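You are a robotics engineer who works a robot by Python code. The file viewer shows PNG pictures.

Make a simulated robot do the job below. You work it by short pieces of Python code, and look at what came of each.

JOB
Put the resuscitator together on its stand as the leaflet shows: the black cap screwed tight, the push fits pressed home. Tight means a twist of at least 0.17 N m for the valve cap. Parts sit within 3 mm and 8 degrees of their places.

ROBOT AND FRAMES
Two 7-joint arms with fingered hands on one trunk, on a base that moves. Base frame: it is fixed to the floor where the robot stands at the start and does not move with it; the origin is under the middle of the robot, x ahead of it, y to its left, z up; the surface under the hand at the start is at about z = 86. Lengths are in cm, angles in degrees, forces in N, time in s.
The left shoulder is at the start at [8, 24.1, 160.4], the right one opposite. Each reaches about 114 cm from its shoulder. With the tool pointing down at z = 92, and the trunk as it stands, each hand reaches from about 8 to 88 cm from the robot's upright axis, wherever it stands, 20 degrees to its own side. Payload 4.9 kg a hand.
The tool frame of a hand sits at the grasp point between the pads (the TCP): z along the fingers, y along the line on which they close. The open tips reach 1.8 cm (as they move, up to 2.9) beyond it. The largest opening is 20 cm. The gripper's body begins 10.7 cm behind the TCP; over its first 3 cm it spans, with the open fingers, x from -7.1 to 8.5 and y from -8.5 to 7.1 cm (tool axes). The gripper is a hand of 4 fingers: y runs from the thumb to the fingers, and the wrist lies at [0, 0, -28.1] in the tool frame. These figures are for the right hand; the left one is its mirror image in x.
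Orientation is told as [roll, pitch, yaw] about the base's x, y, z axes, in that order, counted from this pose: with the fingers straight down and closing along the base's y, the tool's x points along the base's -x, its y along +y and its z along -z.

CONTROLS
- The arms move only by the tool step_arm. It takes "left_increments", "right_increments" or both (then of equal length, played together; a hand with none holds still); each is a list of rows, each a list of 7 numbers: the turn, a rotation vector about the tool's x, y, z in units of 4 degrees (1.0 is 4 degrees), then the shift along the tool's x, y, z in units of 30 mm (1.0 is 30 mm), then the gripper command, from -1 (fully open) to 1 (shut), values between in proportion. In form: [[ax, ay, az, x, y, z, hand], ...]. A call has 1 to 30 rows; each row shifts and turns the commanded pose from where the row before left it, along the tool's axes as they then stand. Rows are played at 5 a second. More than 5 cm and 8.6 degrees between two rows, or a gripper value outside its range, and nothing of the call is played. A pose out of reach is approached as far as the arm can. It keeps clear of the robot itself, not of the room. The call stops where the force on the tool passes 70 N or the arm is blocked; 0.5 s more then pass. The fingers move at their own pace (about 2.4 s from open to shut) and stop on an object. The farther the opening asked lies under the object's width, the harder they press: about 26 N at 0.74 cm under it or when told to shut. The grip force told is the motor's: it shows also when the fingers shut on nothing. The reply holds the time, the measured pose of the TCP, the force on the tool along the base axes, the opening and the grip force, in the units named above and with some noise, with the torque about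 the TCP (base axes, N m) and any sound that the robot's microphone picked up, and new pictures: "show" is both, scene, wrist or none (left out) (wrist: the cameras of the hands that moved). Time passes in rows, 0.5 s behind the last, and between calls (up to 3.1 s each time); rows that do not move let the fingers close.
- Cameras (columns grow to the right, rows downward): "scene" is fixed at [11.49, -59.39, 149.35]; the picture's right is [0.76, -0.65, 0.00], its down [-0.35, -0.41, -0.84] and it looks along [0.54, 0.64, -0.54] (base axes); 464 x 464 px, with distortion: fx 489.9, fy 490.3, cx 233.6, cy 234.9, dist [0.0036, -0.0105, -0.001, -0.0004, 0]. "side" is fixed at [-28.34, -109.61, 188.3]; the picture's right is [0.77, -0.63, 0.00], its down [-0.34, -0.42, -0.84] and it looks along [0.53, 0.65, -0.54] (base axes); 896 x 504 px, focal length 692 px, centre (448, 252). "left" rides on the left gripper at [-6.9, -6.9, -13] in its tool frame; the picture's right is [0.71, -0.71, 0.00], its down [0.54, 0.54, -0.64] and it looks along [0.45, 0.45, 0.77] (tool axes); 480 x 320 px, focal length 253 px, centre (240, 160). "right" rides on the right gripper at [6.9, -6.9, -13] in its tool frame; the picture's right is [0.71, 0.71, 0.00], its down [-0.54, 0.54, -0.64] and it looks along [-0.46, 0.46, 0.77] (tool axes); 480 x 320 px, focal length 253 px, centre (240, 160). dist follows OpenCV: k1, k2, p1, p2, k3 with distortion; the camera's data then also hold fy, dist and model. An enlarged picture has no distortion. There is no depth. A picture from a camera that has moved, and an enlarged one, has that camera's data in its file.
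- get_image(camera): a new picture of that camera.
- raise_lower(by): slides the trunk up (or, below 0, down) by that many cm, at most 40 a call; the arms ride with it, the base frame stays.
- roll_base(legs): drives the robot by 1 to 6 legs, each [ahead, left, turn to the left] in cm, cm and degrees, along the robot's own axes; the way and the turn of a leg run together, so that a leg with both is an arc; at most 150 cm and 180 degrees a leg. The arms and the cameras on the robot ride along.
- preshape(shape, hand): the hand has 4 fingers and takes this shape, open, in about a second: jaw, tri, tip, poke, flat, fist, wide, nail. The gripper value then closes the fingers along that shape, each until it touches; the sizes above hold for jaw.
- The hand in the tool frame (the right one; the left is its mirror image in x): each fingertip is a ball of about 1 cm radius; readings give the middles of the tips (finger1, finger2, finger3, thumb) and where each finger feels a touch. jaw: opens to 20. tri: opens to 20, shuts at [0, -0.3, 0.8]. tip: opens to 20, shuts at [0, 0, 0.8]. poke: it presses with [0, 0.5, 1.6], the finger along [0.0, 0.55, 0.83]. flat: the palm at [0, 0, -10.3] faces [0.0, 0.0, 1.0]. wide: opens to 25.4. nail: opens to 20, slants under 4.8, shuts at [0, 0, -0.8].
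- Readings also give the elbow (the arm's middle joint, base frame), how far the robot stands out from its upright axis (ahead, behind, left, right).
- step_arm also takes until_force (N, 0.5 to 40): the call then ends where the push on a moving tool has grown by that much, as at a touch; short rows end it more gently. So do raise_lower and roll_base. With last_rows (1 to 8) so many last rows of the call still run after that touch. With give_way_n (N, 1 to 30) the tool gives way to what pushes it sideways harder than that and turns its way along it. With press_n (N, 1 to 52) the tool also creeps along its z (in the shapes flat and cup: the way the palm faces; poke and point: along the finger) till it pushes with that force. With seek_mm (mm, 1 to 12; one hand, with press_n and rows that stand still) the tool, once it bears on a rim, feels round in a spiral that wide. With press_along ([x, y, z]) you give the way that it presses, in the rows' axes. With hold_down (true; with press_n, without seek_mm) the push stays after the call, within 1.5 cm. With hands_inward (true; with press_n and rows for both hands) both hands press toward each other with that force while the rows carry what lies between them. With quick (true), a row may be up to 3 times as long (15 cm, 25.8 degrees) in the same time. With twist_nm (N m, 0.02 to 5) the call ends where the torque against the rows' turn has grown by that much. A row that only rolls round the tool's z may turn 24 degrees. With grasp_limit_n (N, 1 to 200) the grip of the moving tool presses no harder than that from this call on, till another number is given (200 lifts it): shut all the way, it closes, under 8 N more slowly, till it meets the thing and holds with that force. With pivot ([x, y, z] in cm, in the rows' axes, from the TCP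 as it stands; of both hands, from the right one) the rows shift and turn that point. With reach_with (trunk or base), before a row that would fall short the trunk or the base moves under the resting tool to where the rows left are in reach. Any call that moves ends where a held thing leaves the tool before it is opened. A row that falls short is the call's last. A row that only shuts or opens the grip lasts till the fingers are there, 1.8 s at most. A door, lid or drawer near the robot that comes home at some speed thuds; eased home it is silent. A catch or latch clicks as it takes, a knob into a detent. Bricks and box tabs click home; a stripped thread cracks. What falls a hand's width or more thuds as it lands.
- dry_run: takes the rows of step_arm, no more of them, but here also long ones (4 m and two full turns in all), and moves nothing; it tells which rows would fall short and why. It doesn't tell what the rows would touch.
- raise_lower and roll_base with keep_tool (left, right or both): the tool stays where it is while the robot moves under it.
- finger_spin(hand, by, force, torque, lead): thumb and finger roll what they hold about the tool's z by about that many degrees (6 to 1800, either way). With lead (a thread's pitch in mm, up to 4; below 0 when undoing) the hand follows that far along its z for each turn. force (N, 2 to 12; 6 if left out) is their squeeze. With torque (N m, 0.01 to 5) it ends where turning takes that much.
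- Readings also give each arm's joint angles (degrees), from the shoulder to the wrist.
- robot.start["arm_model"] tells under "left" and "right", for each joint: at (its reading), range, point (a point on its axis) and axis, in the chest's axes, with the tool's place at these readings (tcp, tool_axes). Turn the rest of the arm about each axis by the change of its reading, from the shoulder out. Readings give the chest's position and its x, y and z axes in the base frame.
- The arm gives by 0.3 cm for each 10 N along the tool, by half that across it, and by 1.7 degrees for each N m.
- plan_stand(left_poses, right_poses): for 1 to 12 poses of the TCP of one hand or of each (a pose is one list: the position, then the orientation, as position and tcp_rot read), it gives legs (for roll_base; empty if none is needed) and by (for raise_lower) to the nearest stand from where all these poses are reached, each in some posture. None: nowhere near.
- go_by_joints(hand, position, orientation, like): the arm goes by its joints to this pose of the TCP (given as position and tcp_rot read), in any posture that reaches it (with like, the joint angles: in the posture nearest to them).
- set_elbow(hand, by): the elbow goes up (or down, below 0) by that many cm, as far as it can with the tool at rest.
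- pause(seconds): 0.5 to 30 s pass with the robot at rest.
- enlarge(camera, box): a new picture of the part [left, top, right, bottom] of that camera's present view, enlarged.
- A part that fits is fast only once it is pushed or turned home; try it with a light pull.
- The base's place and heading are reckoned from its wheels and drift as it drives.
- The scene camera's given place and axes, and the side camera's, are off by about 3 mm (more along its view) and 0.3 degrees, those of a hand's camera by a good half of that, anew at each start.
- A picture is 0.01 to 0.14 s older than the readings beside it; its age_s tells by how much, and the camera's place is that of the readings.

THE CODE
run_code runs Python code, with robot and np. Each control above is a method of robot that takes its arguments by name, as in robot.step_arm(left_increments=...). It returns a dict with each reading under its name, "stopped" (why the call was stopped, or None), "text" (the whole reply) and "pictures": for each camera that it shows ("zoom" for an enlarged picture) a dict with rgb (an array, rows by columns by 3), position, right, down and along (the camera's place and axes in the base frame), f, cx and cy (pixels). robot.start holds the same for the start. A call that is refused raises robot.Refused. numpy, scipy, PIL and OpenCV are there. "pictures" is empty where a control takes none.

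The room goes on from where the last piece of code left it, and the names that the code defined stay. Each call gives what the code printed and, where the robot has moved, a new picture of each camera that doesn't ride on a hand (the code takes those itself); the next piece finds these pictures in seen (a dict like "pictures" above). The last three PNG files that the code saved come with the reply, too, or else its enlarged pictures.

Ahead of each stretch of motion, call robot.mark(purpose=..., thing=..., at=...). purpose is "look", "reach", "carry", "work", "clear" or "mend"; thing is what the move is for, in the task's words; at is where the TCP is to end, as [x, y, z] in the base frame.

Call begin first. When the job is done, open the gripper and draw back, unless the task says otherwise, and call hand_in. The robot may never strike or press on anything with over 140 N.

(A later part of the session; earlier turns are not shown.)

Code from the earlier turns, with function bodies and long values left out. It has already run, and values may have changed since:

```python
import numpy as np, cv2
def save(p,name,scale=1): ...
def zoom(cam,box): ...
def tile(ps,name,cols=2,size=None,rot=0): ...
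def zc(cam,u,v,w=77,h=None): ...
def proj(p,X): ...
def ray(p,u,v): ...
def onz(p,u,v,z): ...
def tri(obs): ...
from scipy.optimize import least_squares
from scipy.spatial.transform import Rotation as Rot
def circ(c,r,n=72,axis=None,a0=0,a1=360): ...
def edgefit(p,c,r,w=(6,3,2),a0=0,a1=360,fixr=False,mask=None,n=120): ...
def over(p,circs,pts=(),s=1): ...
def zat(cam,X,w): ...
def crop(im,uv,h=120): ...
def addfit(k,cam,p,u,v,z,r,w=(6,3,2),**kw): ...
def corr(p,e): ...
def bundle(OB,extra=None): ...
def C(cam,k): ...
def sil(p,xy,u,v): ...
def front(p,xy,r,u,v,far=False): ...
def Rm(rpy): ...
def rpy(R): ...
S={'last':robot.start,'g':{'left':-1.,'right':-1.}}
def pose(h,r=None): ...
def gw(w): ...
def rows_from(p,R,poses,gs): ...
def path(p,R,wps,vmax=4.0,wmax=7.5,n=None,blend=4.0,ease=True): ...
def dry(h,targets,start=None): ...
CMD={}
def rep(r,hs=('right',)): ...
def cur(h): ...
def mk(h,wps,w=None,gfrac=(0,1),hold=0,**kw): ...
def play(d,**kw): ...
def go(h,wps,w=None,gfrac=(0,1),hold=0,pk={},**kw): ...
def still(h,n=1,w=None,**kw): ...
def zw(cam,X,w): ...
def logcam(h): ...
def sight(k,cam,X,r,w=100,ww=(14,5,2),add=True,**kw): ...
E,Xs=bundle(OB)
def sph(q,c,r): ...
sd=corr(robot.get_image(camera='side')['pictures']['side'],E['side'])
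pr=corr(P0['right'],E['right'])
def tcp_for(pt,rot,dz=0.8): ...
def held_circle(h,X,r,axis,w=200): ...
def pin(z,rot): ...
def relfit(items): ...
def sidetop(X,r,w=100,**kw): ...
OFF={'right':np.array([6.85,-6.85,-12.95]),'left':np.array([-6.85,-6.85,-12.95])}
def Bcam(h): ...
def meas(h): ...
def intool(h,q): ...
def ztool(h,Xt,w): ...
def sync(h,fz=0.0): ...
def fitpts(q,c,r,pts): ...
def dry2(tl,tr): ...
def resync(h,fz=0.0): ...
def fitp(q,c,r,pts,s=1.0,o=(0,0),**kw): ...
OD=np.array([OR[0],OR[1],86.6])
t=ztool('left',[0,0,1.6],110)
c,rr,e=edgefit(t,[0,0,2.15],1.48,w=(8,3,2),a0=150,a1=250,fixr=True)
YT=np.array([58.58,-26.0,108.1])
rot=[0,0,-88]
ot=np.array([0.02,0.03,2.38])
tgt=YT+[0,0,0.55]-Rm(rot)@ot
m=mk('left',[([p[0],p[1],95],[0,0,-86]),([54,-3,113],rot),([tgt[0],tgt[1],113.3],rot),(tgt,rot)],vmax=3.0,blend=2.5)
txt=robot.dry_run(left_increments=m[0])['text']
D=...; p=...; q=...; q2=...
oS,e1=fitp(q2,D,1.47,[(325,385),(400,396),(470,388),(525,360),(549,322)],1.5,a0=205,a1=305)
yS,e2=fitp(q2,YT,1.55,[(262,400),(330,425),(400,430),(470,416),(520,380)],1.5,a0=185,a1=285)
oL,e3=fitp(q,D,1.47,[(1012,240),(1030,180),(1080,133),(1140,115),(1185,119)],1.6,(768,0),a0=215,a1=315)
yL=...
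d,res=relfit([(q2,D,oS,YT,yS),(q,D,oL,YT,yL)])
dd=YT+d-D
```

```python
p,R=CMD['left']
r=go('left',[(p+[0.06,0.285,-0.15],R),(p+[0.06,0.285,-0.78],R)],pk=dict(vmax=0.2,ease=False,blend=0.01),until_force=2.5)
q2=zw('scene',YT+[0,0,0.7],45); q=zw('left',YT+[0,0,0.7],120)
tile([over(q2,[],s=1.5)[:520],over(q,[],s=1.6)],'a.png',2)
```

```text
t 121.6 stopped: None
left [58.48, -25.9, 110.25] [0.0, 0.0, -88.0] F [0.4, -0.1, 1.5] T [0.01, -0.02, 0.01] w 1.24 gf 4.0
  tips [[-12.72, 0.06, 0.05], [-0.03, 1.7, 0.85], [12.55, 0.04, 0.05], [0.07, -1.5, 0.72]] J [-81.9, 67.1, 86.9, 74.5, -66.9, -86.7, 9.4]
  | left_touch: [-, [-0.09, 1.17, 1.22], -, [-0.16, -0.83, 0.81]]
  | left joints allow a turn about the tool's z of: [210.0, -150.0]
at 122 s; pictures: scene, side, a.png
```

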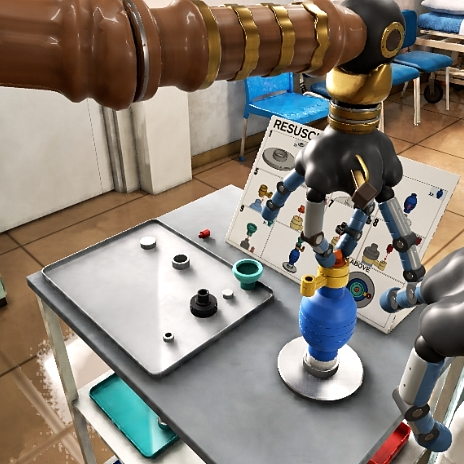

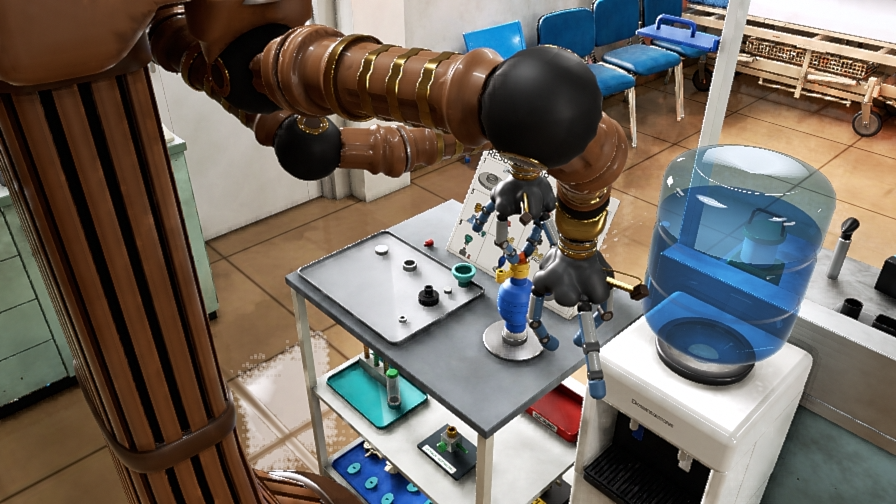

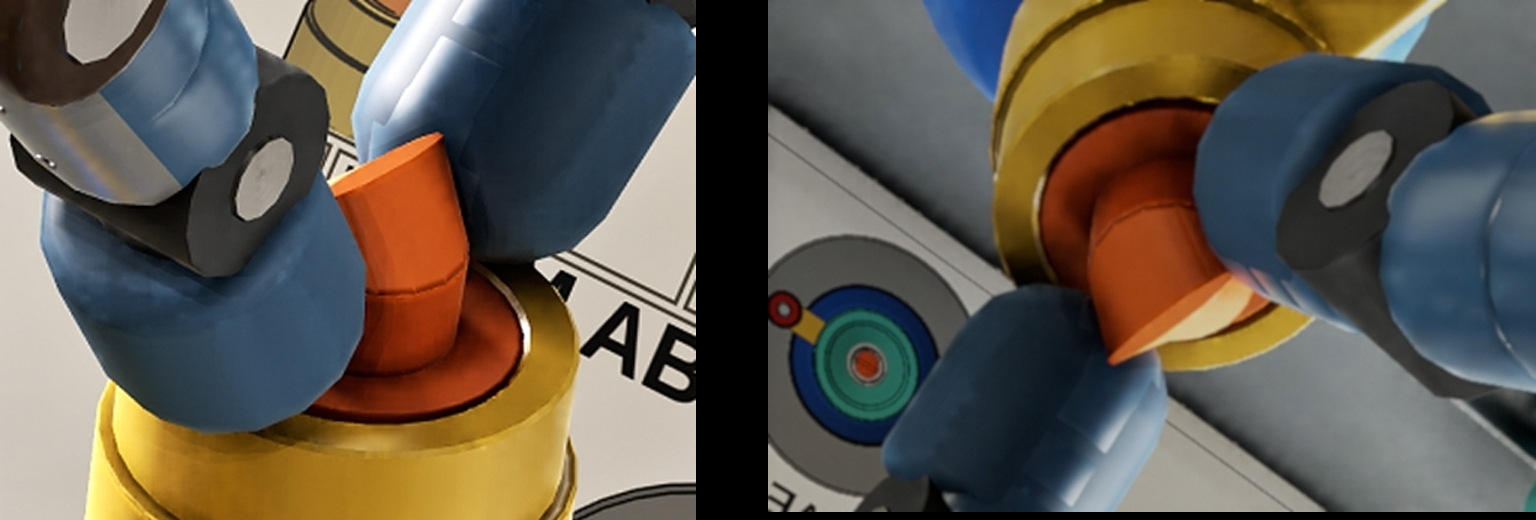

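```python
p,R=CMD['left']
robot.mark(purpose='clear',thing='orange duckbill valve',at=[58.5,-25.9,110.4])
r=go('left',[(p+[0,0,0.12],R)],w=3.2,gfrac=(0,0.5),pk=dict(n=3,ease=False))
q2=zw('scene',YT+[0,0,0.7],45); q=zw('left',YT+[0,0,0.7],120)
ends=[YT+[0.88,-0.03,0.68],YT+[-0.88,0.03,0.68]]
tile([over(q2,[],ends,s=1.5)[:520],over(q,[],ends,s=1.6)],'a.png',2)
```

```text
t 123.5 stopped: None
left [58.44, -25.86, 110.26] [0.0, 0.0, -88.0] F [0.5, -0.7, 0.6] T [0.02, -0.02, 0.0] w 3.24 gf 0.0
  tips [[-14.39, 0.05, -1.13], [0.0, 2.67, 0.87], [14.4, -0.04, -1.27], [-0.01, -2.6, 0.82]] J [-82.0, 67.1, 86.9, 74.6, -66.9, -86.8, 9.4]
  | left joints allow a turn about the tool's z of: [210.0, -140.0]
at 124 s; pictures: scene, side, a.png
```

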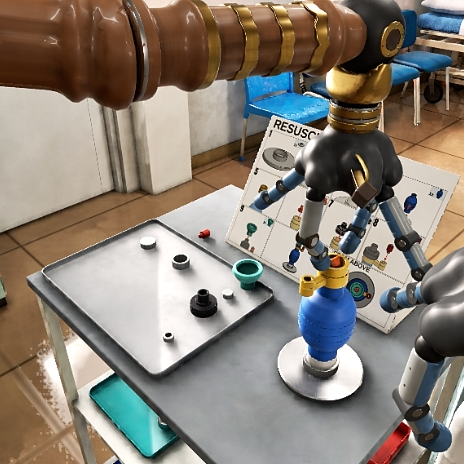

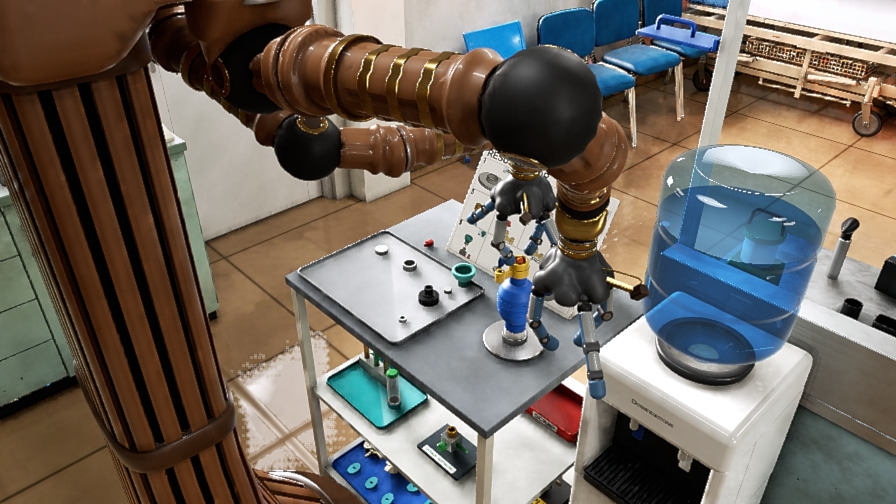

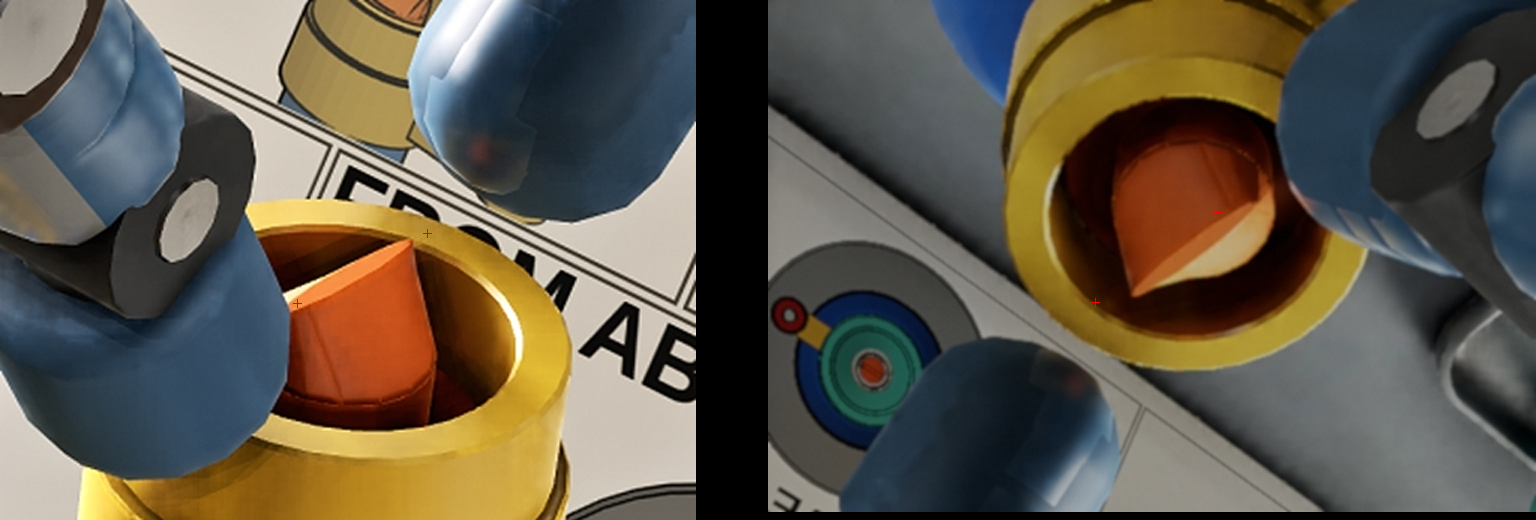

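```python
def plane(q,a,b):
    o,d1=ray(q,*a); _,d2=ray(q,*b); n=np.cross(d1,d2); return o,n/np.linalg.norm(n)
o,n=plane(pr,(68,93),(170,2))
for uv in [(593,357),(640,318)]:
    o2,d=ray(sd,*uv); t_=((o-o2)@n)/(d@n); print('dispenser top edge',(o2+t_*d).round(1))
def fk(h,J,r=None):
    r=r or S['last']; m=robot.start['arm_model'][h]
    Rr=np.eye(3); tt=np.zeros(3); pts=[]
    for a0,pt,axx,j in zip(m['at'],m['point'],m['axis'],J):
        pt=np.array(pt); axx=np.array(axx)/np.linalg.norm(axx); pts.append(Rr@pt+tt)
        Q_=Rot.from_rotvec(axx*np.radians(j-a0)).as_matrix(); tt=tt+Rr@(pt-Q_@pt); Rr=Rr@Q_
    Ch=np.array(r['chest axes']).T; c0=np.array(r['chest position'])
    return Ch@(Rr@np.array(m['tcp'])+tt)+c0, Ch@Rr@np.array(m['tool_axes']).T, np.array(pts)@Ch.T+c0
for h in ('left','right'):
    p_,R_,pts=fk(h,S['last'][h+'_joint angles']); print(h,p_.round(2),rpy(R_).round(1),S['last'][h+'_position'],pts[3].round(1),S['last'][h+'_elbow'])
def horiz(f,pitch,roll):
    """tool z toward azimuth f, 'pitch' degrees from straight down, tool x up at roll 0"""
    return Rm([0,pitch,f-180])@Rot.from_euler('z',roll,degrees=True).as_matrix()
def ik(h,p,R,J0,wreg=0.002):
    rng=np.array(robot.start['arm_model'][h]['range'])
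    def res(J):
        p_,R_,_=fk(h,J); return np.r_[p_-p,np.degrees(Rot.from_matrix(R_.T@R).as_rotvec())*0.5,wreg*(J-J0)]
    o=least_squares(res,np.clip(J0,rng[:,0]+4,rng[:,1]-4),bounds=(rng[:,0]+3,rng[:,1]-3)); return o.x,np.linalg.norm(o.fun[:6])
def segdist(a,b,c,d):
    s=np.linspace(0,1,30)[:,None]; A_=a+(b-a)*s; B_=c+(d-c)*s; return np.linalg.norm(A_[:,None]-B_[None],axis=2).min()
CAMP=np.array([11.49,-59.39,149.35]); TOP=np.array([58.5,-26,108.])
Jp=np.array(S['last']['right_joint angles']); Rp=pose('right')[1]
for f in (50,65):
  for roll in (-135,45):
    R_=horiz(f,85,roll); cam=R_@OFF['right']; P_=np.array([58.5,-26,97.2])-0.8*R_[:,2]
    print('f',f,'roll',roll,'camera offset',cam.round(1),'turn',np.degrees(Rot.from_matrix(Rp.T@R_).magnitude()).round())
    for J0 in (Jp,[20,10,-20,70,0,20,0],[60,20,-60,70,90,-60,0],[0,0,0,70,0,20,-100],[0,0,0,70,0,20,100]):
        J,err=ik('right',P_,R_,np.array(J0,float)); pts=fk('right',J)[2]
        print('   ',J.round(),round(err,2),'elbow',pts[3].round(),'sight gap',round(min(segdist(CAMP,TOP,pts[1],pts[3]),segdist(CAMP,TOP,pts[3],pts[5])),1))
```

```text
dispenser top edge [ 67.5 -41.2  86.8]
dispenser top edge [ 79.4 -43.5  93. ]
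left [ 57.83 -25.71 110.52] [  0.1  -0.1 -88. ] [58.44, -25.86, 110.26] [ 17.5 -16.6 142.4] [17.68, -16.61, 142.21]
right [ 43.36 -52.01 112.31] [-0.3  0.1 60.4] [43.97, -52.17, 112.01] [ 14.6 -68.6 165.3] [15.11, -67.94, 165.33]
f 50 roll -135 camera offset [ -8.8 -10.5  -8.5] turn 99.0
    [ 104.   36. -122.   78.  145.  -48. -169.] 0.0 elbow [  5. -49. 122.] sight gap 20.1
    [ 31.  -4.   5.  78. -94.  85.  30.] 0.0 elbow [  9. -25. 115.] sight gap 21.8
    [ 104.   36. -122.   78.  145.  -48. -169.] 0.01 elbow [  5. -49. 122.] sight gap 20.1
    [-94. -52.  44.  78.  12.  43. -19.] 0.0 elbow [ 13. -58. 130.] sight gap 10.2
    [  9.  -4.  25.  78. -92.  83.  30.] 0.0 elbow [  8. -26. 115.] sight gap 22.0
f 50 roll 45 camera offset [-7.7 -9.2 10.8] turn 140.0
    [ 104.   36. -122.   78.  -35.   48. -169.] 0.0 elbow [  5. -49. 122.] sight gap 20.0
    [ 37.  -4.  -1.  78.  86. -85.  30.] 0.0 elbow [  9. -25. 115.] sight gap 21.8
    [ 76.  -5. -36.  78.  82. -88.  30.] 0.0 elbow [ 10. -24. 115.] sight gap 21.5
    [   8.   -4.   25.   78.  -92.   83. -150.] 0.0 elbow [  8. -26. 115.] sight gap 22.0
    [-92. -50.  46.  78.   6.  43. 165.] 0.0 elbow [ 12. -57. 129.] sight gap 11.6
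f 65 roll -135 camera offset [ -5.8 -12.5  -8.5] turn 93.0
    [  92.   30. -101.   67.  127.  -70. -160.] 0.0 elbow [ 11. -46. 120.] sight gap 18.7
    [ 51.   7. -18.  67. -95.  97.  27.] 0.0 elbow [ 15. -31. 116.] sight gap 19.2
    [  79.   10.  -53.   67.   92.  -91. -152.] 0.0 elbow [ 13. -34. 116.] sight gap 19.8
    [-104.  -53.   50.   67.   -0.   58.   -7.] 0.0 elbow [ 19. -57. 131.] sight gap 6.7
    [ 33.   7.   3.  67. -99.  99.  27.] 0.0 elbow [ 15. -30. 116.] sight gap 18.8
f 65 roll 45 camera offset [ -5.1 -10.9  10.8] turn 151.0
    [  87.   40. -113.   67.  -33.   62. -169.] 0.01 elbow [ 13. -52. 124.] sight gap 14.4
    [ 39.   7.  -3.  67.  82. -98.  27.] 0.0 elbow [ 15. -30. 116.] sight gap 18.9
    [ 80.  10. -55.  67.  93. -91.  28.] 0.0 elbow [ 13. -34. 116.] sight gap 19.8
    [  33.    7.    4.   67.  -99.   99. -153.] 0.0 elbow [ 15. -30. 116.] sight gap 18.8
    [-104.  -55.   47.   69.    4.   56.  169.] 0.79 elbow [ 19. -58. 131.] sight gap 6.1
at 124 s; pictures: none, as the robot has not moved
```

```python
pr2=corr(robot.get_image(camera='right')['pictures']['right'],E['right']); sd2=corr(robot.get_image(camera='side')['pictures']['side'],E['side'])
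cand=[onz(sd2,592,358,z) for z in (85,90,95,100,105,110)]
print(np.round(cand,1)); print(proj(pr2,cand).round()); print(proj(pr,cand).round())
tile([over(pr2,[],cand,s=2),over(pr,[],cand,s=2)],'a.png',1)
```

```text
[[ 68.8 -40.1  85. ]
 [ 64.1 -43.5  90. ]
 [ 59.4 -46.8  95. ]
 [ 54.7 -50.2 100. ]
 [ 50.  -53.6 105. ]
 [ 45.3 -56.9 110. ]]
[[ 65.  69.]
 [ 80.  68.]
 [ 99.  67.]
 [126.  65.]
 [168.  61.]
 [240.  56.]]
[[ 1.8600e+02  3.0000e+00]
 [ 1.8000e+02 -4.6000e+01]
 [ 1.7200e+02 -1.2700e+02]
 [ 1.5400e+02 -2.8800e+02]
 [ 1.0300e+02 -7.6400e+02]
 [-4.0840e+03 -3.9848e+04]]
at 124 s; pictures: a.png
```

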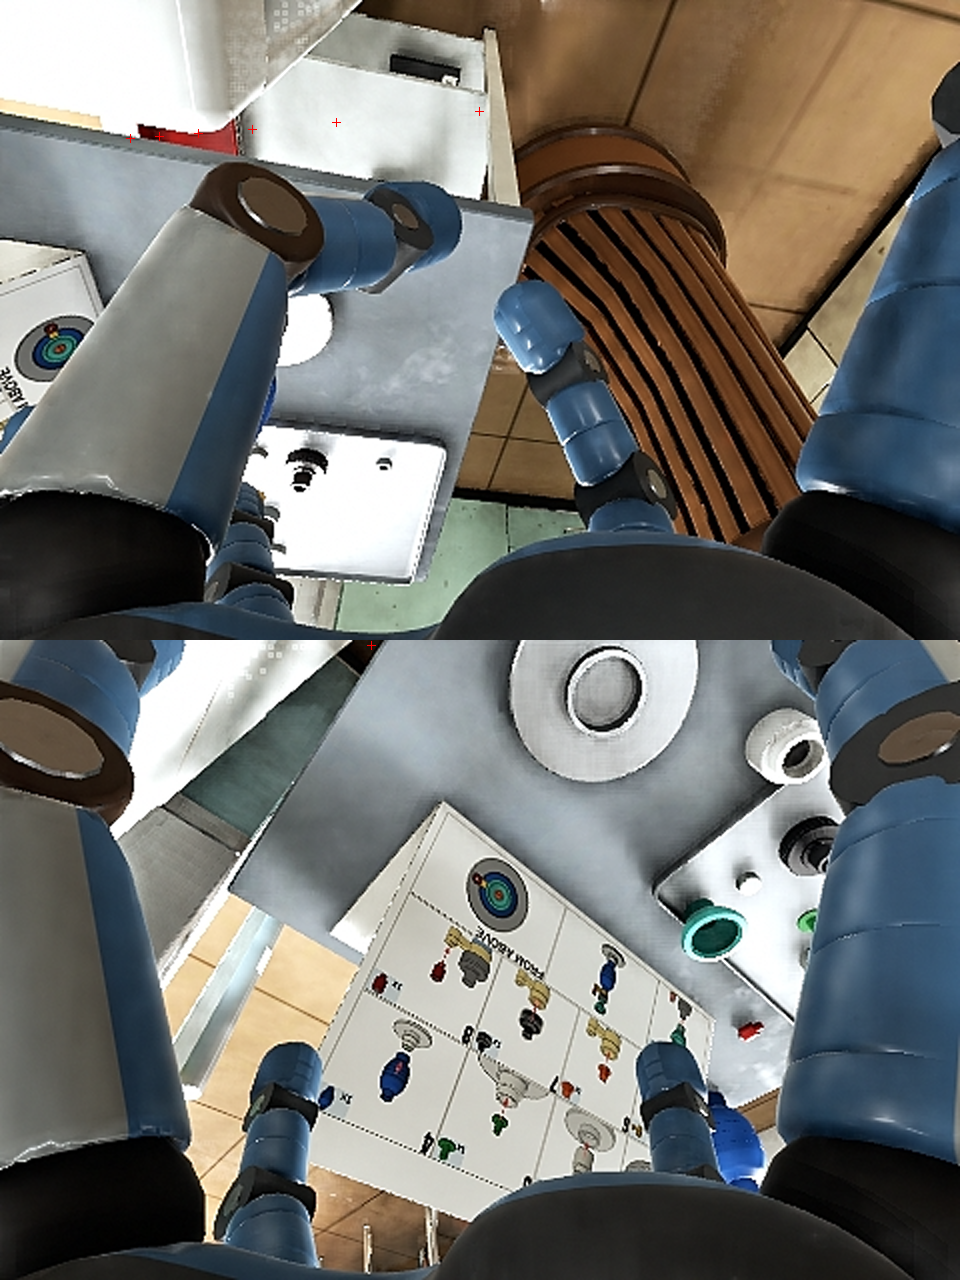

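```python
fH=28; RH=horiz(fH,86,-45); BAG=np.array([58.5,-25.95,97.3]); PH=BAG-0.8*RH[:,2]
PRE=PH-15*RH[:,2]+[0,0,0.3]
print(PRE,RH@OFF['right'],np.degrees(Rot.from_matrix(Rp.T@RH).magnitude()))
resync('right')
g0=S['g']['right']; S['g']['right']=-1.
mr=mk('right',[(PRE,RH),(PH-7*RH[:,2],RH)],w=13.0,gfrac=(0,0.4),wmax=8,blend=2); S['g']['right']=g0
p_,R_=cur('right'); J=Jp.copy()
for i,row in enumerate(mr[0]):
    p_=p_+R_@np.array(row[3:6])*3; R_=R_@Rot.from_rotvec(np.radians(np.array(row[:3])*4)).as_matrix()
    J,err=ik('right',p_,R_,J); pts=fk('right',J)[2]
    if i%3==0 or i==len(mr[0])-1: print(i,p_.round(1),J.round(),round(err,2),pts[3].round(),pts[5].round(),round(min(segdist(CAMP,TOP,pts[1],pts[3]),segdist(CAMP,TOP,pts[3],pts[5])),1))
BK=np.array([52.55,-2.0,90.35])
im,cK,rK=sight('black','scene',BK,0.77,w=50,ww=(10,4,2),add=False)
p=resync('left')
ml=mk('left',[([p[0],p[1],113.5],[0,0,-88]),([55,-8,112.5],[0,0,-65]),([BK[0],BK[1],100],[0,0,-40]),([BK[0],BK[1],93.6],[0,0,-40])],w=4.2,gfrac=(0.3,0.7),blend=2.5,n=len(mr[0]))
print(len(mr[0]),robot.dry_run(left_increments=ml[0],right_increments=mr[0])['text'])
```

```text
[ 44.58341092 -33.34958167  98.70215229] [-15.95425966   2.48858676   0.90334633] 170.8791703428005
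0 [ 44.  -52.  111.9] [  85.  100. -126.  120.   81.  -54. -114.] 0.0 [ 15. -69. 165.] [ 44. -52. 140.] 14.2
3 [ 44.1 -49.8 110.3] [  87.   94. -124.  113.   97.  -56. -117.] 0.0 [ 13. -69. 160.] [ 46. -57. 137.] 10.6
6 [ 44.2 -47.1 108.4] [  91.   85. -122.  104.  112.  -58. -116.] 0.0 [ 10. -69. 154.] [ 45. -61. 133.] 5.7
9 [ 44.2 -44.5 106.6] [  96.   77. -122.   98.  123.  -60. -113.] 0.0 [  7. -68. 147.] [ 42. -65. 126.] 4.6
12 [ 44.3 -41.9 104.7] [ 102.   68. -124.   94.  132.  -59. -109.] 0.0 [  2. -65. 141.] [ 38. -65. 119.] 9.8
15 [ 44.4 -39.3 102.9] [ 104.   67. -134.   92.  157.  -50. -114.] 0.0 [  1. -64. 139.] [ 32. -63. 112.] 11.4
18 [ 44.5 -36.6 101. ] [ 104.   60. -134.   87.  161.  -49. -104.] 5.56 [  2. -61. 134.] [ 32. -60. 106.] 13.9
21 [ 44.6 -34.   99.2] [ 104.   52. -132.   82.  161.  -46.  -89.] 12.04 [  3. -58. 130.] [ 34. -56. 102.] 16.1
24 [ 50.9 -30.   97.9] [ 104.   46. -131.   86.  161.  -33.  -85.] 10.03 [  3. -55. 127.] [ 36. -49. 102.] 17.6
25 [ 51.6 -29.6  97.8] [ 104.   45. -131.   86.  161.  -33.  -86.] 9.64 [  3. -54. 126.] [ 37. -48. 102.] 17.9
black scene [52.69 -1.94 90.35] 0.786 0.37
26 right hand would fall short: row 18, 19, 20, 21, 22, 23 (row 18: joint 1, 5 at its end (1 is at the shoulder); short by 0.8 cm and 6.0 degrees; another posture of the arm reaches the last pose; with reach_with the robot looks for a place from which the rows are in reach)
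left fingertips at the last pose, as now bent (base frame): [[63.8, -11.2, 94.7], [54.5, 0.0, 92.8], [41.8, 7.3, 94.7], [51.1, -3.9, 92.8]]
right fingertips at the last pose, as now bent (base frame): [[46.3, -20.6, 108.2], [53.1, -30.4, 99.3], [54.7, -39.6, 87.7], [51.5, -27.8, 96.2]]
at 124 s; pictures: scene, side, 476_zoom.png
```

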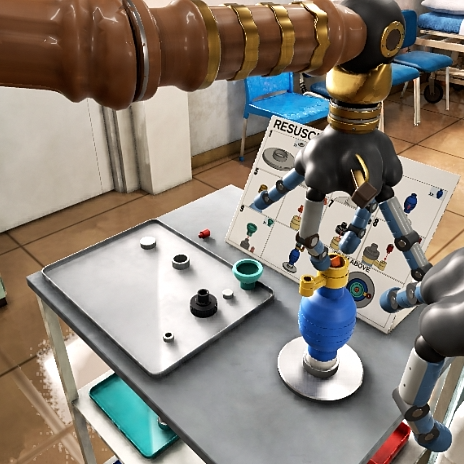

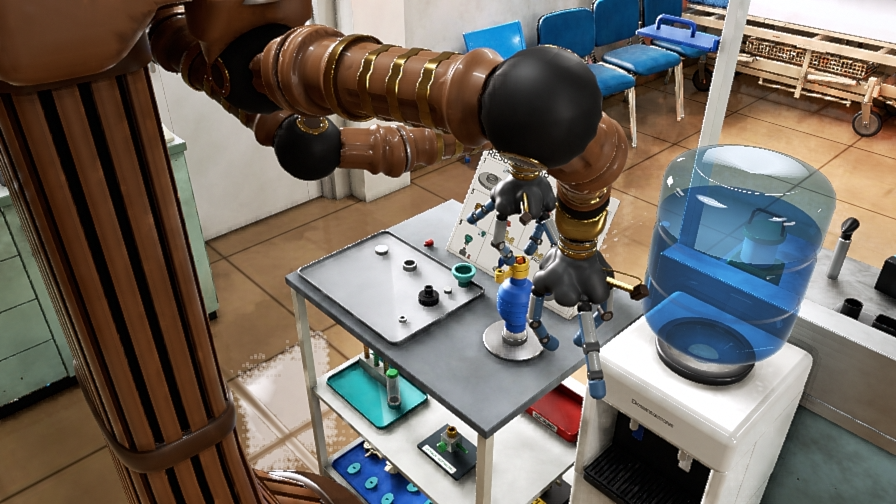

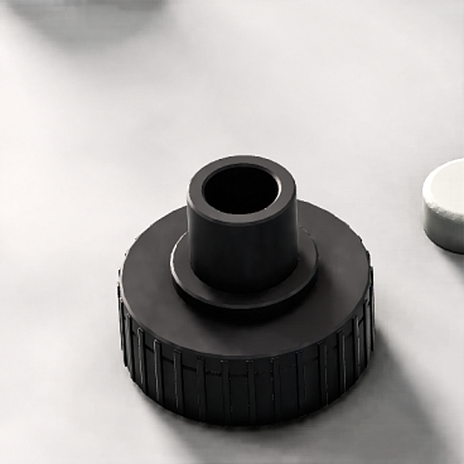

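```python
def simrows(h,m,J,every=4):
    p_,R_=cur(h); worst=0
    for i,row in enumerate(m[0]):
        p_=p_+R_@np.array(row[3:6])*3; R_=R_@Rot.from_rotvec(np.radians(np.array(row[:3])*4)).as_matrix()
        J,err=ik(h,p_,R_,J); worst=max(worst,err)
    pts=fk(h,J)[2]; return J.round(),round(worst,2),pts[3].round(),pts[5].round(),round(min(segdist(CAMP,TOP,pts[1],pts[3]),segdist(CAMP,TOP,pts[3],pts[5])),1)
for f,roll in [(55,135),(55,-45),(45,135),(62,135)]:
    R_=horiz(f,84,roll); P_=np.array([58.5,-25.95,96.8])-0.8*R_[:,2]
    m=mk('right',[(P_-15*R_[:,2],R_),(P_,R_)],wmax=8,blend=2)
    print(f,roll,len(m[0]),simrows('right',m,Jp.copy()),robot.dry_run(right_increments=m[0][:30])['text'].split('\n')[0])
# joint-space moves
HANDPTS=np.array([[11,0,.8],[-11,0,.8],[0,11,.8],[0,-11,.8],[6.9,-6.9,-13],[0,0,-20],[0,0,-28]])
def jpath(J0,J1):
    da=99;dd=99;zt=999;dev=0
    p0=fk('right',J0)[0];p1=fk('right',J1)[0]
    for s in np.linspace(0,1,25):
        p_,R_,pts=fk('right',J0+(J1-J0)*s); H=p_+HANDPTS@R_.T
        da=min(da,np.linalg.norm(np.c_[H[:,:2]-[58.5,-26],np.maximum(0,H[:,2]-108)],axis=1).min())
        dd=min(dd,np.linalg.norm(np.c_[np.maximum(0,57.5-H[:,0]),np.maximum(0,H[:,1]+48)],axis=1).min()); zt=min(zt,H[:,2].min())
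        dev=max(dev,segdist(p_,p_,p0,p1))
    return np.round([da,dd,zt,dev],1)
for roll in (-45,135):
    R_=horiz(28,84,roll); P_=np.array([58.5,-25.95,97.3])-0.8*R_[:,2]-14*R_[:,2]+[0,0,1]
    for J0 in ([60,0,-60,100,90,-40,0],[90,20,-100,100,-30,40,-100],[20,-10,0,100,90,-40,0],[20,-10,0,100,-90,40,-50],[90,30,-110,100,150,-30,-80],[60,0,-60,100,90,-40,-70]):
        J,err=ik('right',P_,R_,np.array(J0,float)); print(roll,J.round(),round(err,2),fk('right',J)[2][3].round(),jpath(Jp,J))
```

```text
55 135 18 (array([  83.,   52., -133.,   75.,    5.,   47., -102.]), np.float64(3.51), array([ 14., -57., 130.]), array([ 42., -49., 100.]), np.float64(9.5)) right hand would fall short: row 8, 9, 10, 11, 12, 13 (row 8: joint 1, 7 at its end (1 is at the shoulder); short by 1.6 cm and 9.0 degrees; another posture of the arm reaches the last pose; with reach_with the robot looks for a place from which the rows are in reach)
55 -45 26 (array([  94.,   42., -123.,   75.,  156.,  -49.,  -85.]), np.float64(0.0), array([  9., -53., 125.]), array([ 42., -49., 100.]), np.float64(15.7)) every row is in reach
45 135 18 (array([  92.,   49., -135.,   82.,    9.,   37., -109.]), np.float64(0.06), array([  9., -56., 128.]), array([ 38., -46., 100.]), np.float64(13.4)) every row is in reach
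62 135 18 (array([  76.,   55., -134.,   70.,    7.,   54., -102.]), np.float64(7.7), array([ 19., -58., 131.]), array([ 45., -51., 100.]), np.float64(6.0)) right hand would fall short: row 7, 8, 9, 10, 11, 12, 13 (row 7: joint 1, 7 at its end (1 is at the shoulder); short by 0.7 cm and 4.0 degrees; another posture of the arm reaches the last pose; with reach_with the robot looks for a place from which the rows are in reach)
-45 [ 65. -23.  -3.  99.  83. -88. -59.] 0.0 [  2. -12. 117.] [ 8.6  0.  92.  39.6]
-45 [ 104.   57. -144.   91. -160.  -38. -118.] 7.18 [  1. -60. 132.] [ 9.2  0.  91.5 23.8]
-45 [ 24. -26.  19.  99.  97. -70. -59.] 0.0 [ -7. -19. 118.] [ 3.6  0.  92.  56. ]
-45 [ -60.  -55.   29.   99. -161.  -32. -126.] 0.0 [ -8. -55. 131.] [ 3.9  0.1 90.3 71.7]
-45 [ 104.   60. -138.  101.  161.  -20.  -77.] 12.55 [  1. -61. 135.] [ 6.3  4.6 91.8  6.9]
-45 [ 67. -23.  -5.  99.  82. -89. -59.] 0.0 [  3. -11. 117.] [ 9.   0.  92.  38.7]
135 [ 71. -23.  -7.  99.  81. -91. 121.] 0.0 [  4. -11. 117.] [ 6.6  0.  92.  36.9]
135 [ 104.   57. -144.   91.   20.   38. -118.] 7.17 [  1. -60. 133.] [ 8.5  0.  91.2 10.6]
135 [ 11. -28.  24.  99. 103. -63. 120.] 0.0 [-10. -23. 118.] [ 3.3  0.  92.  60.3]
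135 [ 21. -26.  20.  99. -82.  69. -59.] 0.0 [ -8. -20. 118.] [ 1.   0.  92.  71.8]
135 [ 104.   57. -144.   91.   20.   38. -118.] 7.17 [  1. -60. 133.] [ 8.5  0.  91.2 10.6]
135 [ -53.  -52.   31.   99.    4.   31. -114.] 0.0 [-10. -52. 129.] [ 5.1  1.8 89.5 77.7]
at 124 s; pictures: scene, side
```

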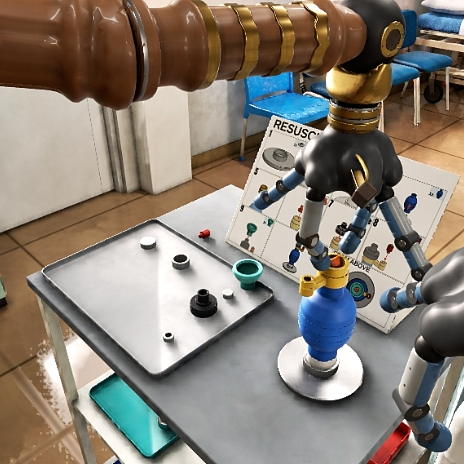

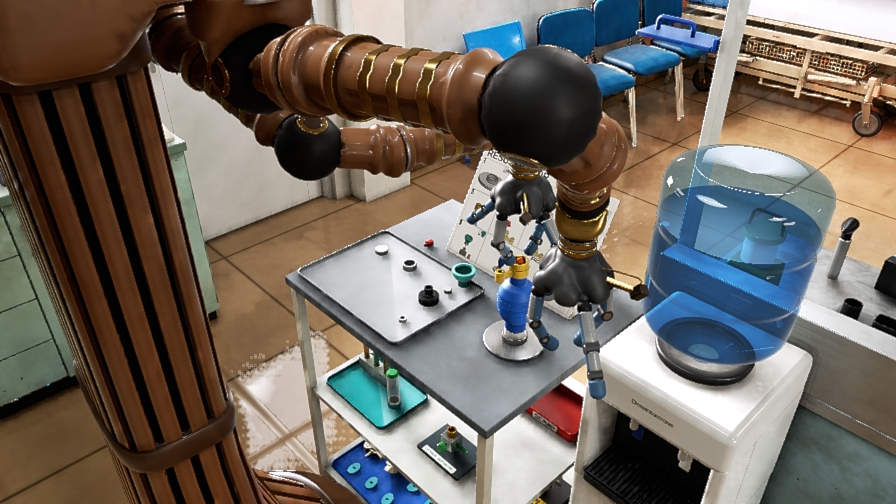

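```python
fH=55; RH=horiz(fH,84,-45); BAG=np.array([58.5,-25.95,96.9]); PH=BAG-0.8*RH[:,2]
resync('right'); g0=S['g']['right']; S['g']['right']=-1.
mr=mk('right',[(PH-16*RH[:,2]+[-2,1,1],RH),(PH-8*RH[:,2],RH)],w=13.0,gfrac=(0,0.25),wmax=8,blend=2); S['g']['right']=g0
p_,R_=cur('right'); out=[]
for i,row in enumerate(mr[0]):
    p_=p_+R_@np.array(row[3:6])*3; R_=R_@Rot.from_rotvec(np.radians(np.array(row[:3])*4)).as_matrix()
    rt=max(10*(1-row[6])/2+1,11-0.8*max(0,i-1)); 
    loc=[[rt*c,rt*s,.8] for c,s in((1,0),(-1,0),(0,1),(0,-1))]+[[9.5*c,9.5*s,-4.3] for c,s in((1,0),(-1,0),(0,1),(0,-1))]+[[6.9,-6.9,-13],[0,0,-20],[0,0,-28]]
    H=p_+np.array(loc)@R_.T; rad=np.array([1.4]*8+[2.5,5,6])
    d1=(np.linalg.norm(np.c_[np.maximum(0,57-H[:,0]),np.maximum(0,H[:,1]+48),np.maximum(0,H[:,2]-98)],axis=1)-rad).min()
    d2=(np.linalg.norm(H[:,:2]-[74,-63],axis=1)-15-rad).min()
    d3=(np.linalg.norm(np.c_[H[:,:2]-[58.5,-26],np.maximum(0,H[:,2]-109)],axis=1)-rad).min()
    out.append([d1,d2,d3,(H[:,2]-rad).min()])
print('cabinet, bottle, column axis, lowest z:',np.min(out,0).round(1),len(mr[0]))
BK=np.array([52.68,-1.95,90.35]); p=resync('left')
ml=mk('left',[([p[0],p[1],113.5],[0,0,-88]),([55,-8,112.5],[0,0,-65]),([BK[0],BK[1],100],[0,0,-40]),([BK[0],BK[1],93.6],[0,0,-40])],w=4.2,gfrac=(0.3,0.7),blend=2.5,n=min(20,len(mr[0])))
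n=len(mr[0]); txt=robot.dry_run(left_increments=ml[0]+[[0]*6+[ml[2]]]*(n-len(ml[0])),right_increments=mr[0])['text']; print(txt)
if txt.startswith('every') and np.min(out,0)[:2].min()>2:
    robot.mark(purpose='reach',thing='black valve cap (left), blue bag to hold it (right)',at=[52.7,-1.95,90.4])
    r=robot.preshape(shape='jaw',hand='right'); S['last']=r; S['g']['right']=-1.
    r=play({'left':ml,'right':mr}); print(r['right_elbow'],r['left_elbow'])
    p=sync('left'); sync('right')
    im,cK,rK=sight('black','left',BK,0.77,w=110,ww=(14,4,2),add=False)
    tile([im,corr(robot.get_image(camera='right')['pictures']['right'],E['right'])],'a.png',2,1.5)
```

```text
cabinet, bottle, column axis, lowest z: [ 2.8  3.6  7.7 90.2] 24
every row is in reach
left fingertips at the last pose, as now bent (base frame): [[63.9, -11.2, 94.7], [54.6, 0.1, 92.8], [41.9, 7.4, 94.7], [51.2, -3.9, 92.8]]
right fingertips at the last pose, as now bent (base frame): [[44.9, -27.3, 108.2], [55.3, -33.2, 99.2], [60.5, -41.0, 87.7], [52.5, -31.7, 96.1]]
t 129.8 stopped: None
left [52.87, -1.95, 93.66] [-0.1, -0.1, -40.5] F [-0.1, 0.0, -0.4] T [-0.01, -0.02, 0.01] w 4.05 gf 0.1
  tips [[-14.39, 0.05, -1.13], [0.04, 3.03, 0.76], [14.5, 0.01, -1.22], [-0.06, -3.03, 0.73]] J [-86.1, 57.0, 110.6, 95.9, -53.7, -76.2, 28.9]
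right [53.42, -32.93, 97.75] [81.2, 44.5, -41.0] F [0.5, 0.4, 0.5] T [0.0, 0.01, 0.04] w 12.89 gf 0.0
  tips [[7.52, -0.09, 0.82], [0.02, 7.47, 0.82], [-7.49, -0.02, 0.71], [0.07, -7.51, 0.76]] J [103.6, 44.7, -124.2, 76.7, 150.8, -55.9, -81.7]
  | left joints allow a turn about the tool's z of: [240.0, -160.0]
  | right joints allow a turn about the tool's z of: [260.0, -90.0]
[4.21, -53.87, 126.04] [14.58, -12.31, 134.29]
black left [52.65 -1.86 90.35] 0.788 0.5
at 130 s; pictures: scene, side, a.png
```

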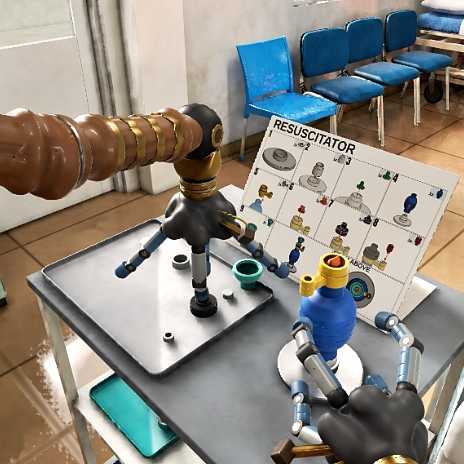

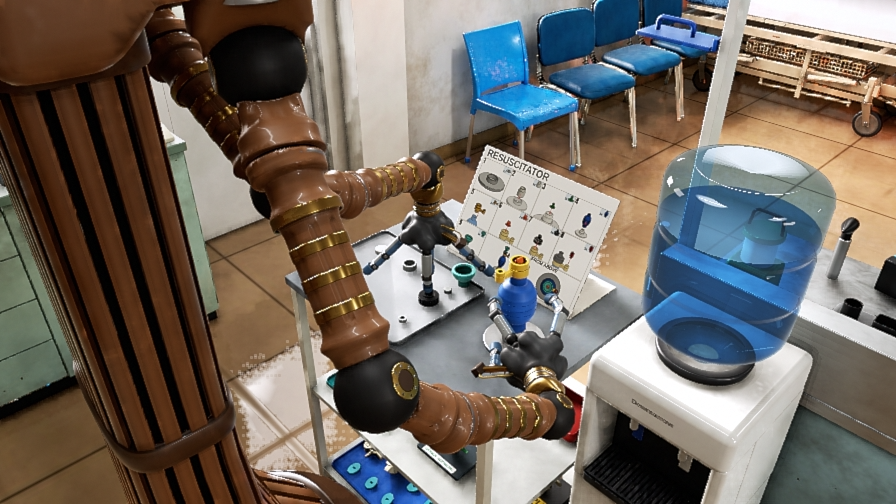

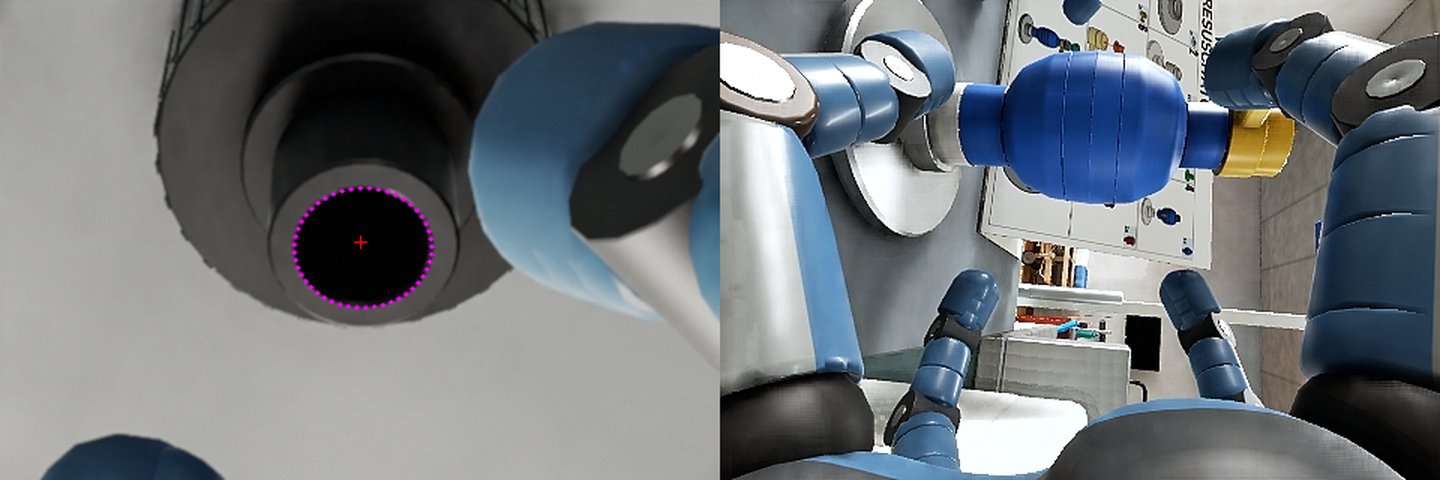

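```python
# bag axis from the right camera's side view and the scene camera
qR=zw('right',[58.5,-26,98],260); imR=np.asarray(qR['rgb']).astype(float); m_=(imR[...,2]-imR[...,0]>60)&(imR[...,2]-imR[...,1]>35)
prof=[]
for u in range(60,440,12):
    idx=np.where(m_[:,u])[0]
    if len(idx)>30:
        seg=np.split(idx,np.where(np.diff(idx)>12)[0]+1); s_=max(seg,key=len)
        a_,b_=sil(qR,np.array([58.52,-25.97]),u,s_.min()),sil(qR,np.array([58.52,-25.97]),u,s_.max()+1); prof.append((a_[1],a_[0],b_[0]))
print(prof)
pc=meas('left')[0]; p=resync('left'); d=cK-pc; rot=[0,0,-40]
tg=np.r_[p[:2]+d[:2],90.42]
ml=mk('left',[(tg+[0,0,1.5],rot),(tg,rot)],w=3.6,vmax=1.0,blend=0.5,n=8)
resync('right'); mr=mk('right',[(PH,RH)],w=11.8,gfrac=(0.3,1),n=8)
r=play({'left':ml,'right':mr})
t=ztool('left',[0,0,0.5],110); c,rr,e=edgefit(t,[0,0,0.05],0.77,w=(10,4,2)); print(c,rr,e)
tile([over(t,[(c,rr)]),corr(robot.get_image(camera='right')['pictures']['right'],E['right']),zw('scene',[58.5,-26,100],170)],'a.png',3)
```

```text
[(89.93, 1.42, 1.18), (90.61, 2.29, 2.27), (91.2, 2.36, 2.34), (91.78, 2.33, 2.36), (92.25, 0.68, 2.33), (92.88, 1.26, 2.34), (93.55, 3.08, 3.1), (94.14, 3.52, 3.56), (94.7, 3.74, 3.82), (95.3, 5.02, 4.03), (95.8, 4.09, 4.14), (96.34, 4.15, 4.2), (96.88, 4.2, 4.22), (97.41, 4.22, 4.28), (97.98, 3.47, 4.24), (98.52, 3.4, 4.21), (99.07, 3.34, 4.17), (99.61, 3.27, 4.14), (100.15, 3.21, 3.91), (100.71, 2.98, 3.64), (101.27, 2.83, 3.36), (101.83, 2.68, 2.85), (102.32, 2.95, 1.54), (103.03, 1.83, 0.1), (103.67, 1.19, 1.86), (104.2, 1.26, 1.88), (104.75, 1.24, 1.85)]
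t 131.8 stopped: None
left [52.61, -1.83, 90.42] [0.0, 0.1, -39.9] F [-0.7, 0.9, -0.5] T [0.02, 0.0, 0.0] w 3.55 gf 0.1
  tips [[-14.64, 0.14, -1.23], [-0.06, 2.83, 0.76], [14.34, 0.01, -1.12], [0.01, -2.82, 0.85]] J [-85.5, 55.0, 112.0, 92.1, -52.3, -73.4, 30.8]
right [57.83, -26.75, 96.82] [81.3, 45.1, -41.1] F [-0.2, 0.8, -0.7] T [0.01, 0.03, -0.07] w 11.85 gf 0.0
  tips [[6.82, 0.04, 0.85], [-0.01, 6.87, 0.8], [-6.81, -0.02, 0.82], [0.04, -6.85, 0.87]] J [98.2, 39.5, -121.0, 75.9, 147.5, -50.9, -79.4]
  | left joints allow a turn about the tool's z of: [240.0, -160.0]
  | right joints allow a turn about the tool's z of: [260.0, -100.0]
[-0.01378663 -0.09153303  0.05      ] 0.7891642495367112 0.4692498277044077
at 132 s; pictures: scene, side, a.png
```

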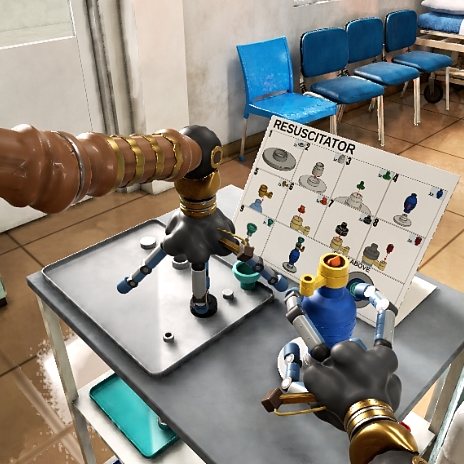

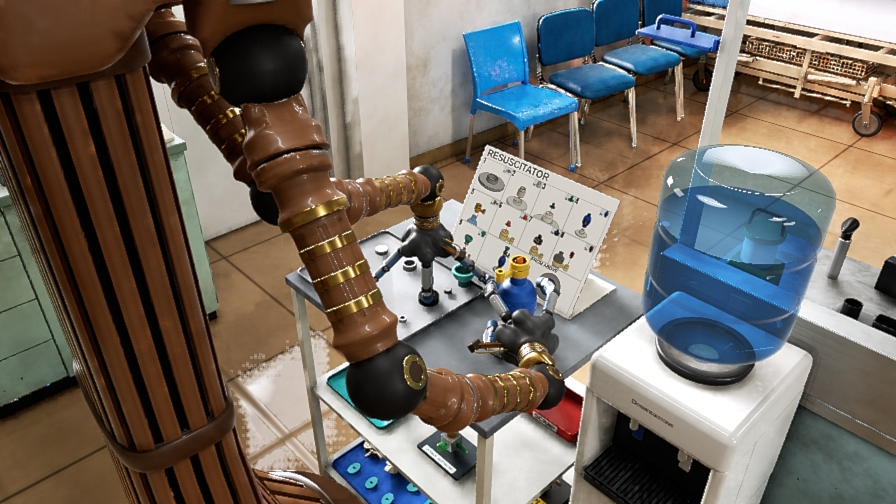

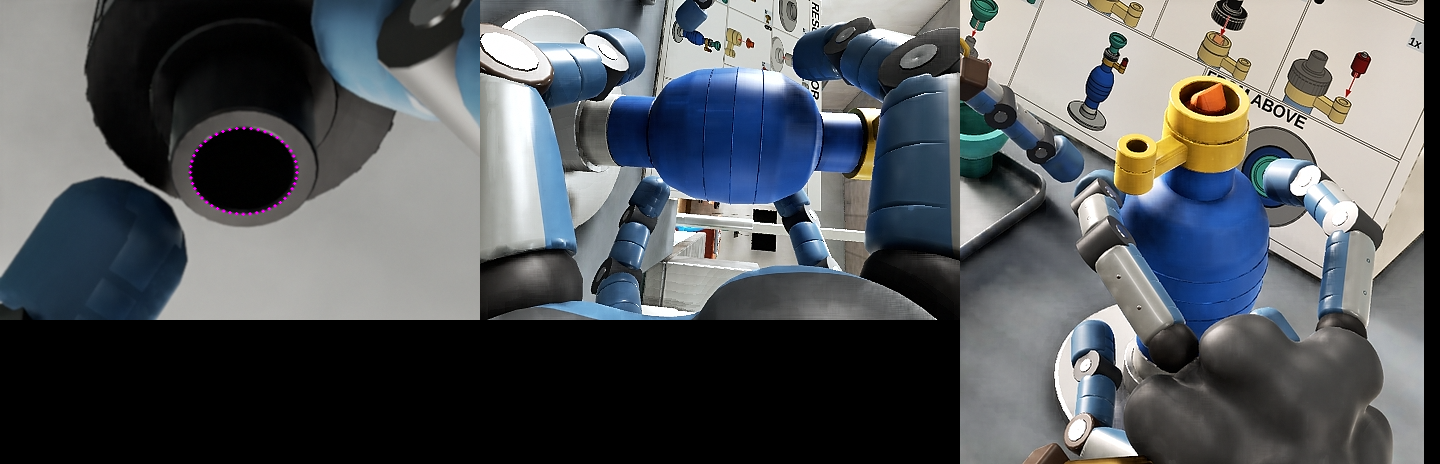

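```python
im,c0,_=sight('ytop','scene',YT,1.55,w=50,ww=(12,5,2),add=False)
p=sync('right'); R=CMD['right'][1]
mr=mk('right',[(p+0.3*R[:,2]+[0,0,0.25],R)],w=0,gfrac=(0,0.01),n=2,ease=False,hold=2)
ml=([[0]*6+[1.0]]*4,cur('left'),1.0)
r=play({'left':ml,'right':mr},grasp_limit_n=9)
im,c1,_=sight('ytop','scene',c0,1.55,w=50,ww=(16,5,2),add=False); print(c1-c0)
t=ztool('left',[0,0,0.5],110); c,rr,e=edgefit(t,[0,0,0.05],0.77,w=(10,4,2)); print(c,rr,e)
tile([over(t,[(c,rr)]),corr(robot.get_image(camera='right')['pictures']['right'],E['right']),zw('scene',[58.5,-26,100],170)],'a.png',3)
```

```text
ytop scene [ 58.56 -25.95 108.1 ] 1.548 0.25
t 133.1 stopped: None
left [52.64, -1.83, 90.42] [0.0, 0.1, -39.9] F [-0.4, 0.3, 1.2] T [0.02, -0.01, -0.02] w 1.86 gf 9.5
  tips [[-14.09, -0.03, -0.84], [-0.02, 1.9, 0.77], [13.68, 0.01, -0.52], [0.04, -1.69, 0.82]] J [-85.5, 55.0, 112.0, 92.0, -52.3, -73.4, 30.8]
right [58.2, -26.56, 97.14] [81.2, 45.1, -41.1] F [-0.7, 0.0, -0.2] T [0.0, 0.03, -0.02] w 9.39 gf 4.8
  tips [[6.18, -0.01, 0.83], [-0.01, 6.18, 0.84], [-5.58, -0.11, 0.81], [0.02, -5.56, 0.95]] J [98.0, 39.4, -121.0, 76.4, 147.3, -50.4, -79.0]
  | left_mean force: [-0.21, -0.3, 0.91]
  | left_touch: [-, [-0.14, 1.33, 1.16], -, [-0.01, -0.99, 0.89]]
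  | right_mean force: [-0.16, 0.43, 0.6]
  | right_touch: [[5.35, 0.21, 0.7], [0.34, 5.36, 0.84], [-4.81, 0.1, 0.65], [-0.08, -4.61, 0.88]]
  | left joints allow a turn about the tool's z of: [240.0, -160.0]
  | right joints allow a turn about the tool's z of: [260.0, -100.0]
ytop scene [ 58.59 -25.97 108.1 ] 1.548 0.24
[ 0.02729481 -0.01479104  0.        ]
[0.0231042  0.20810223 0.05      ] 0.7793808591715662 0.5355241038715799
at 133 s; pictures: scene, side, a.png
```

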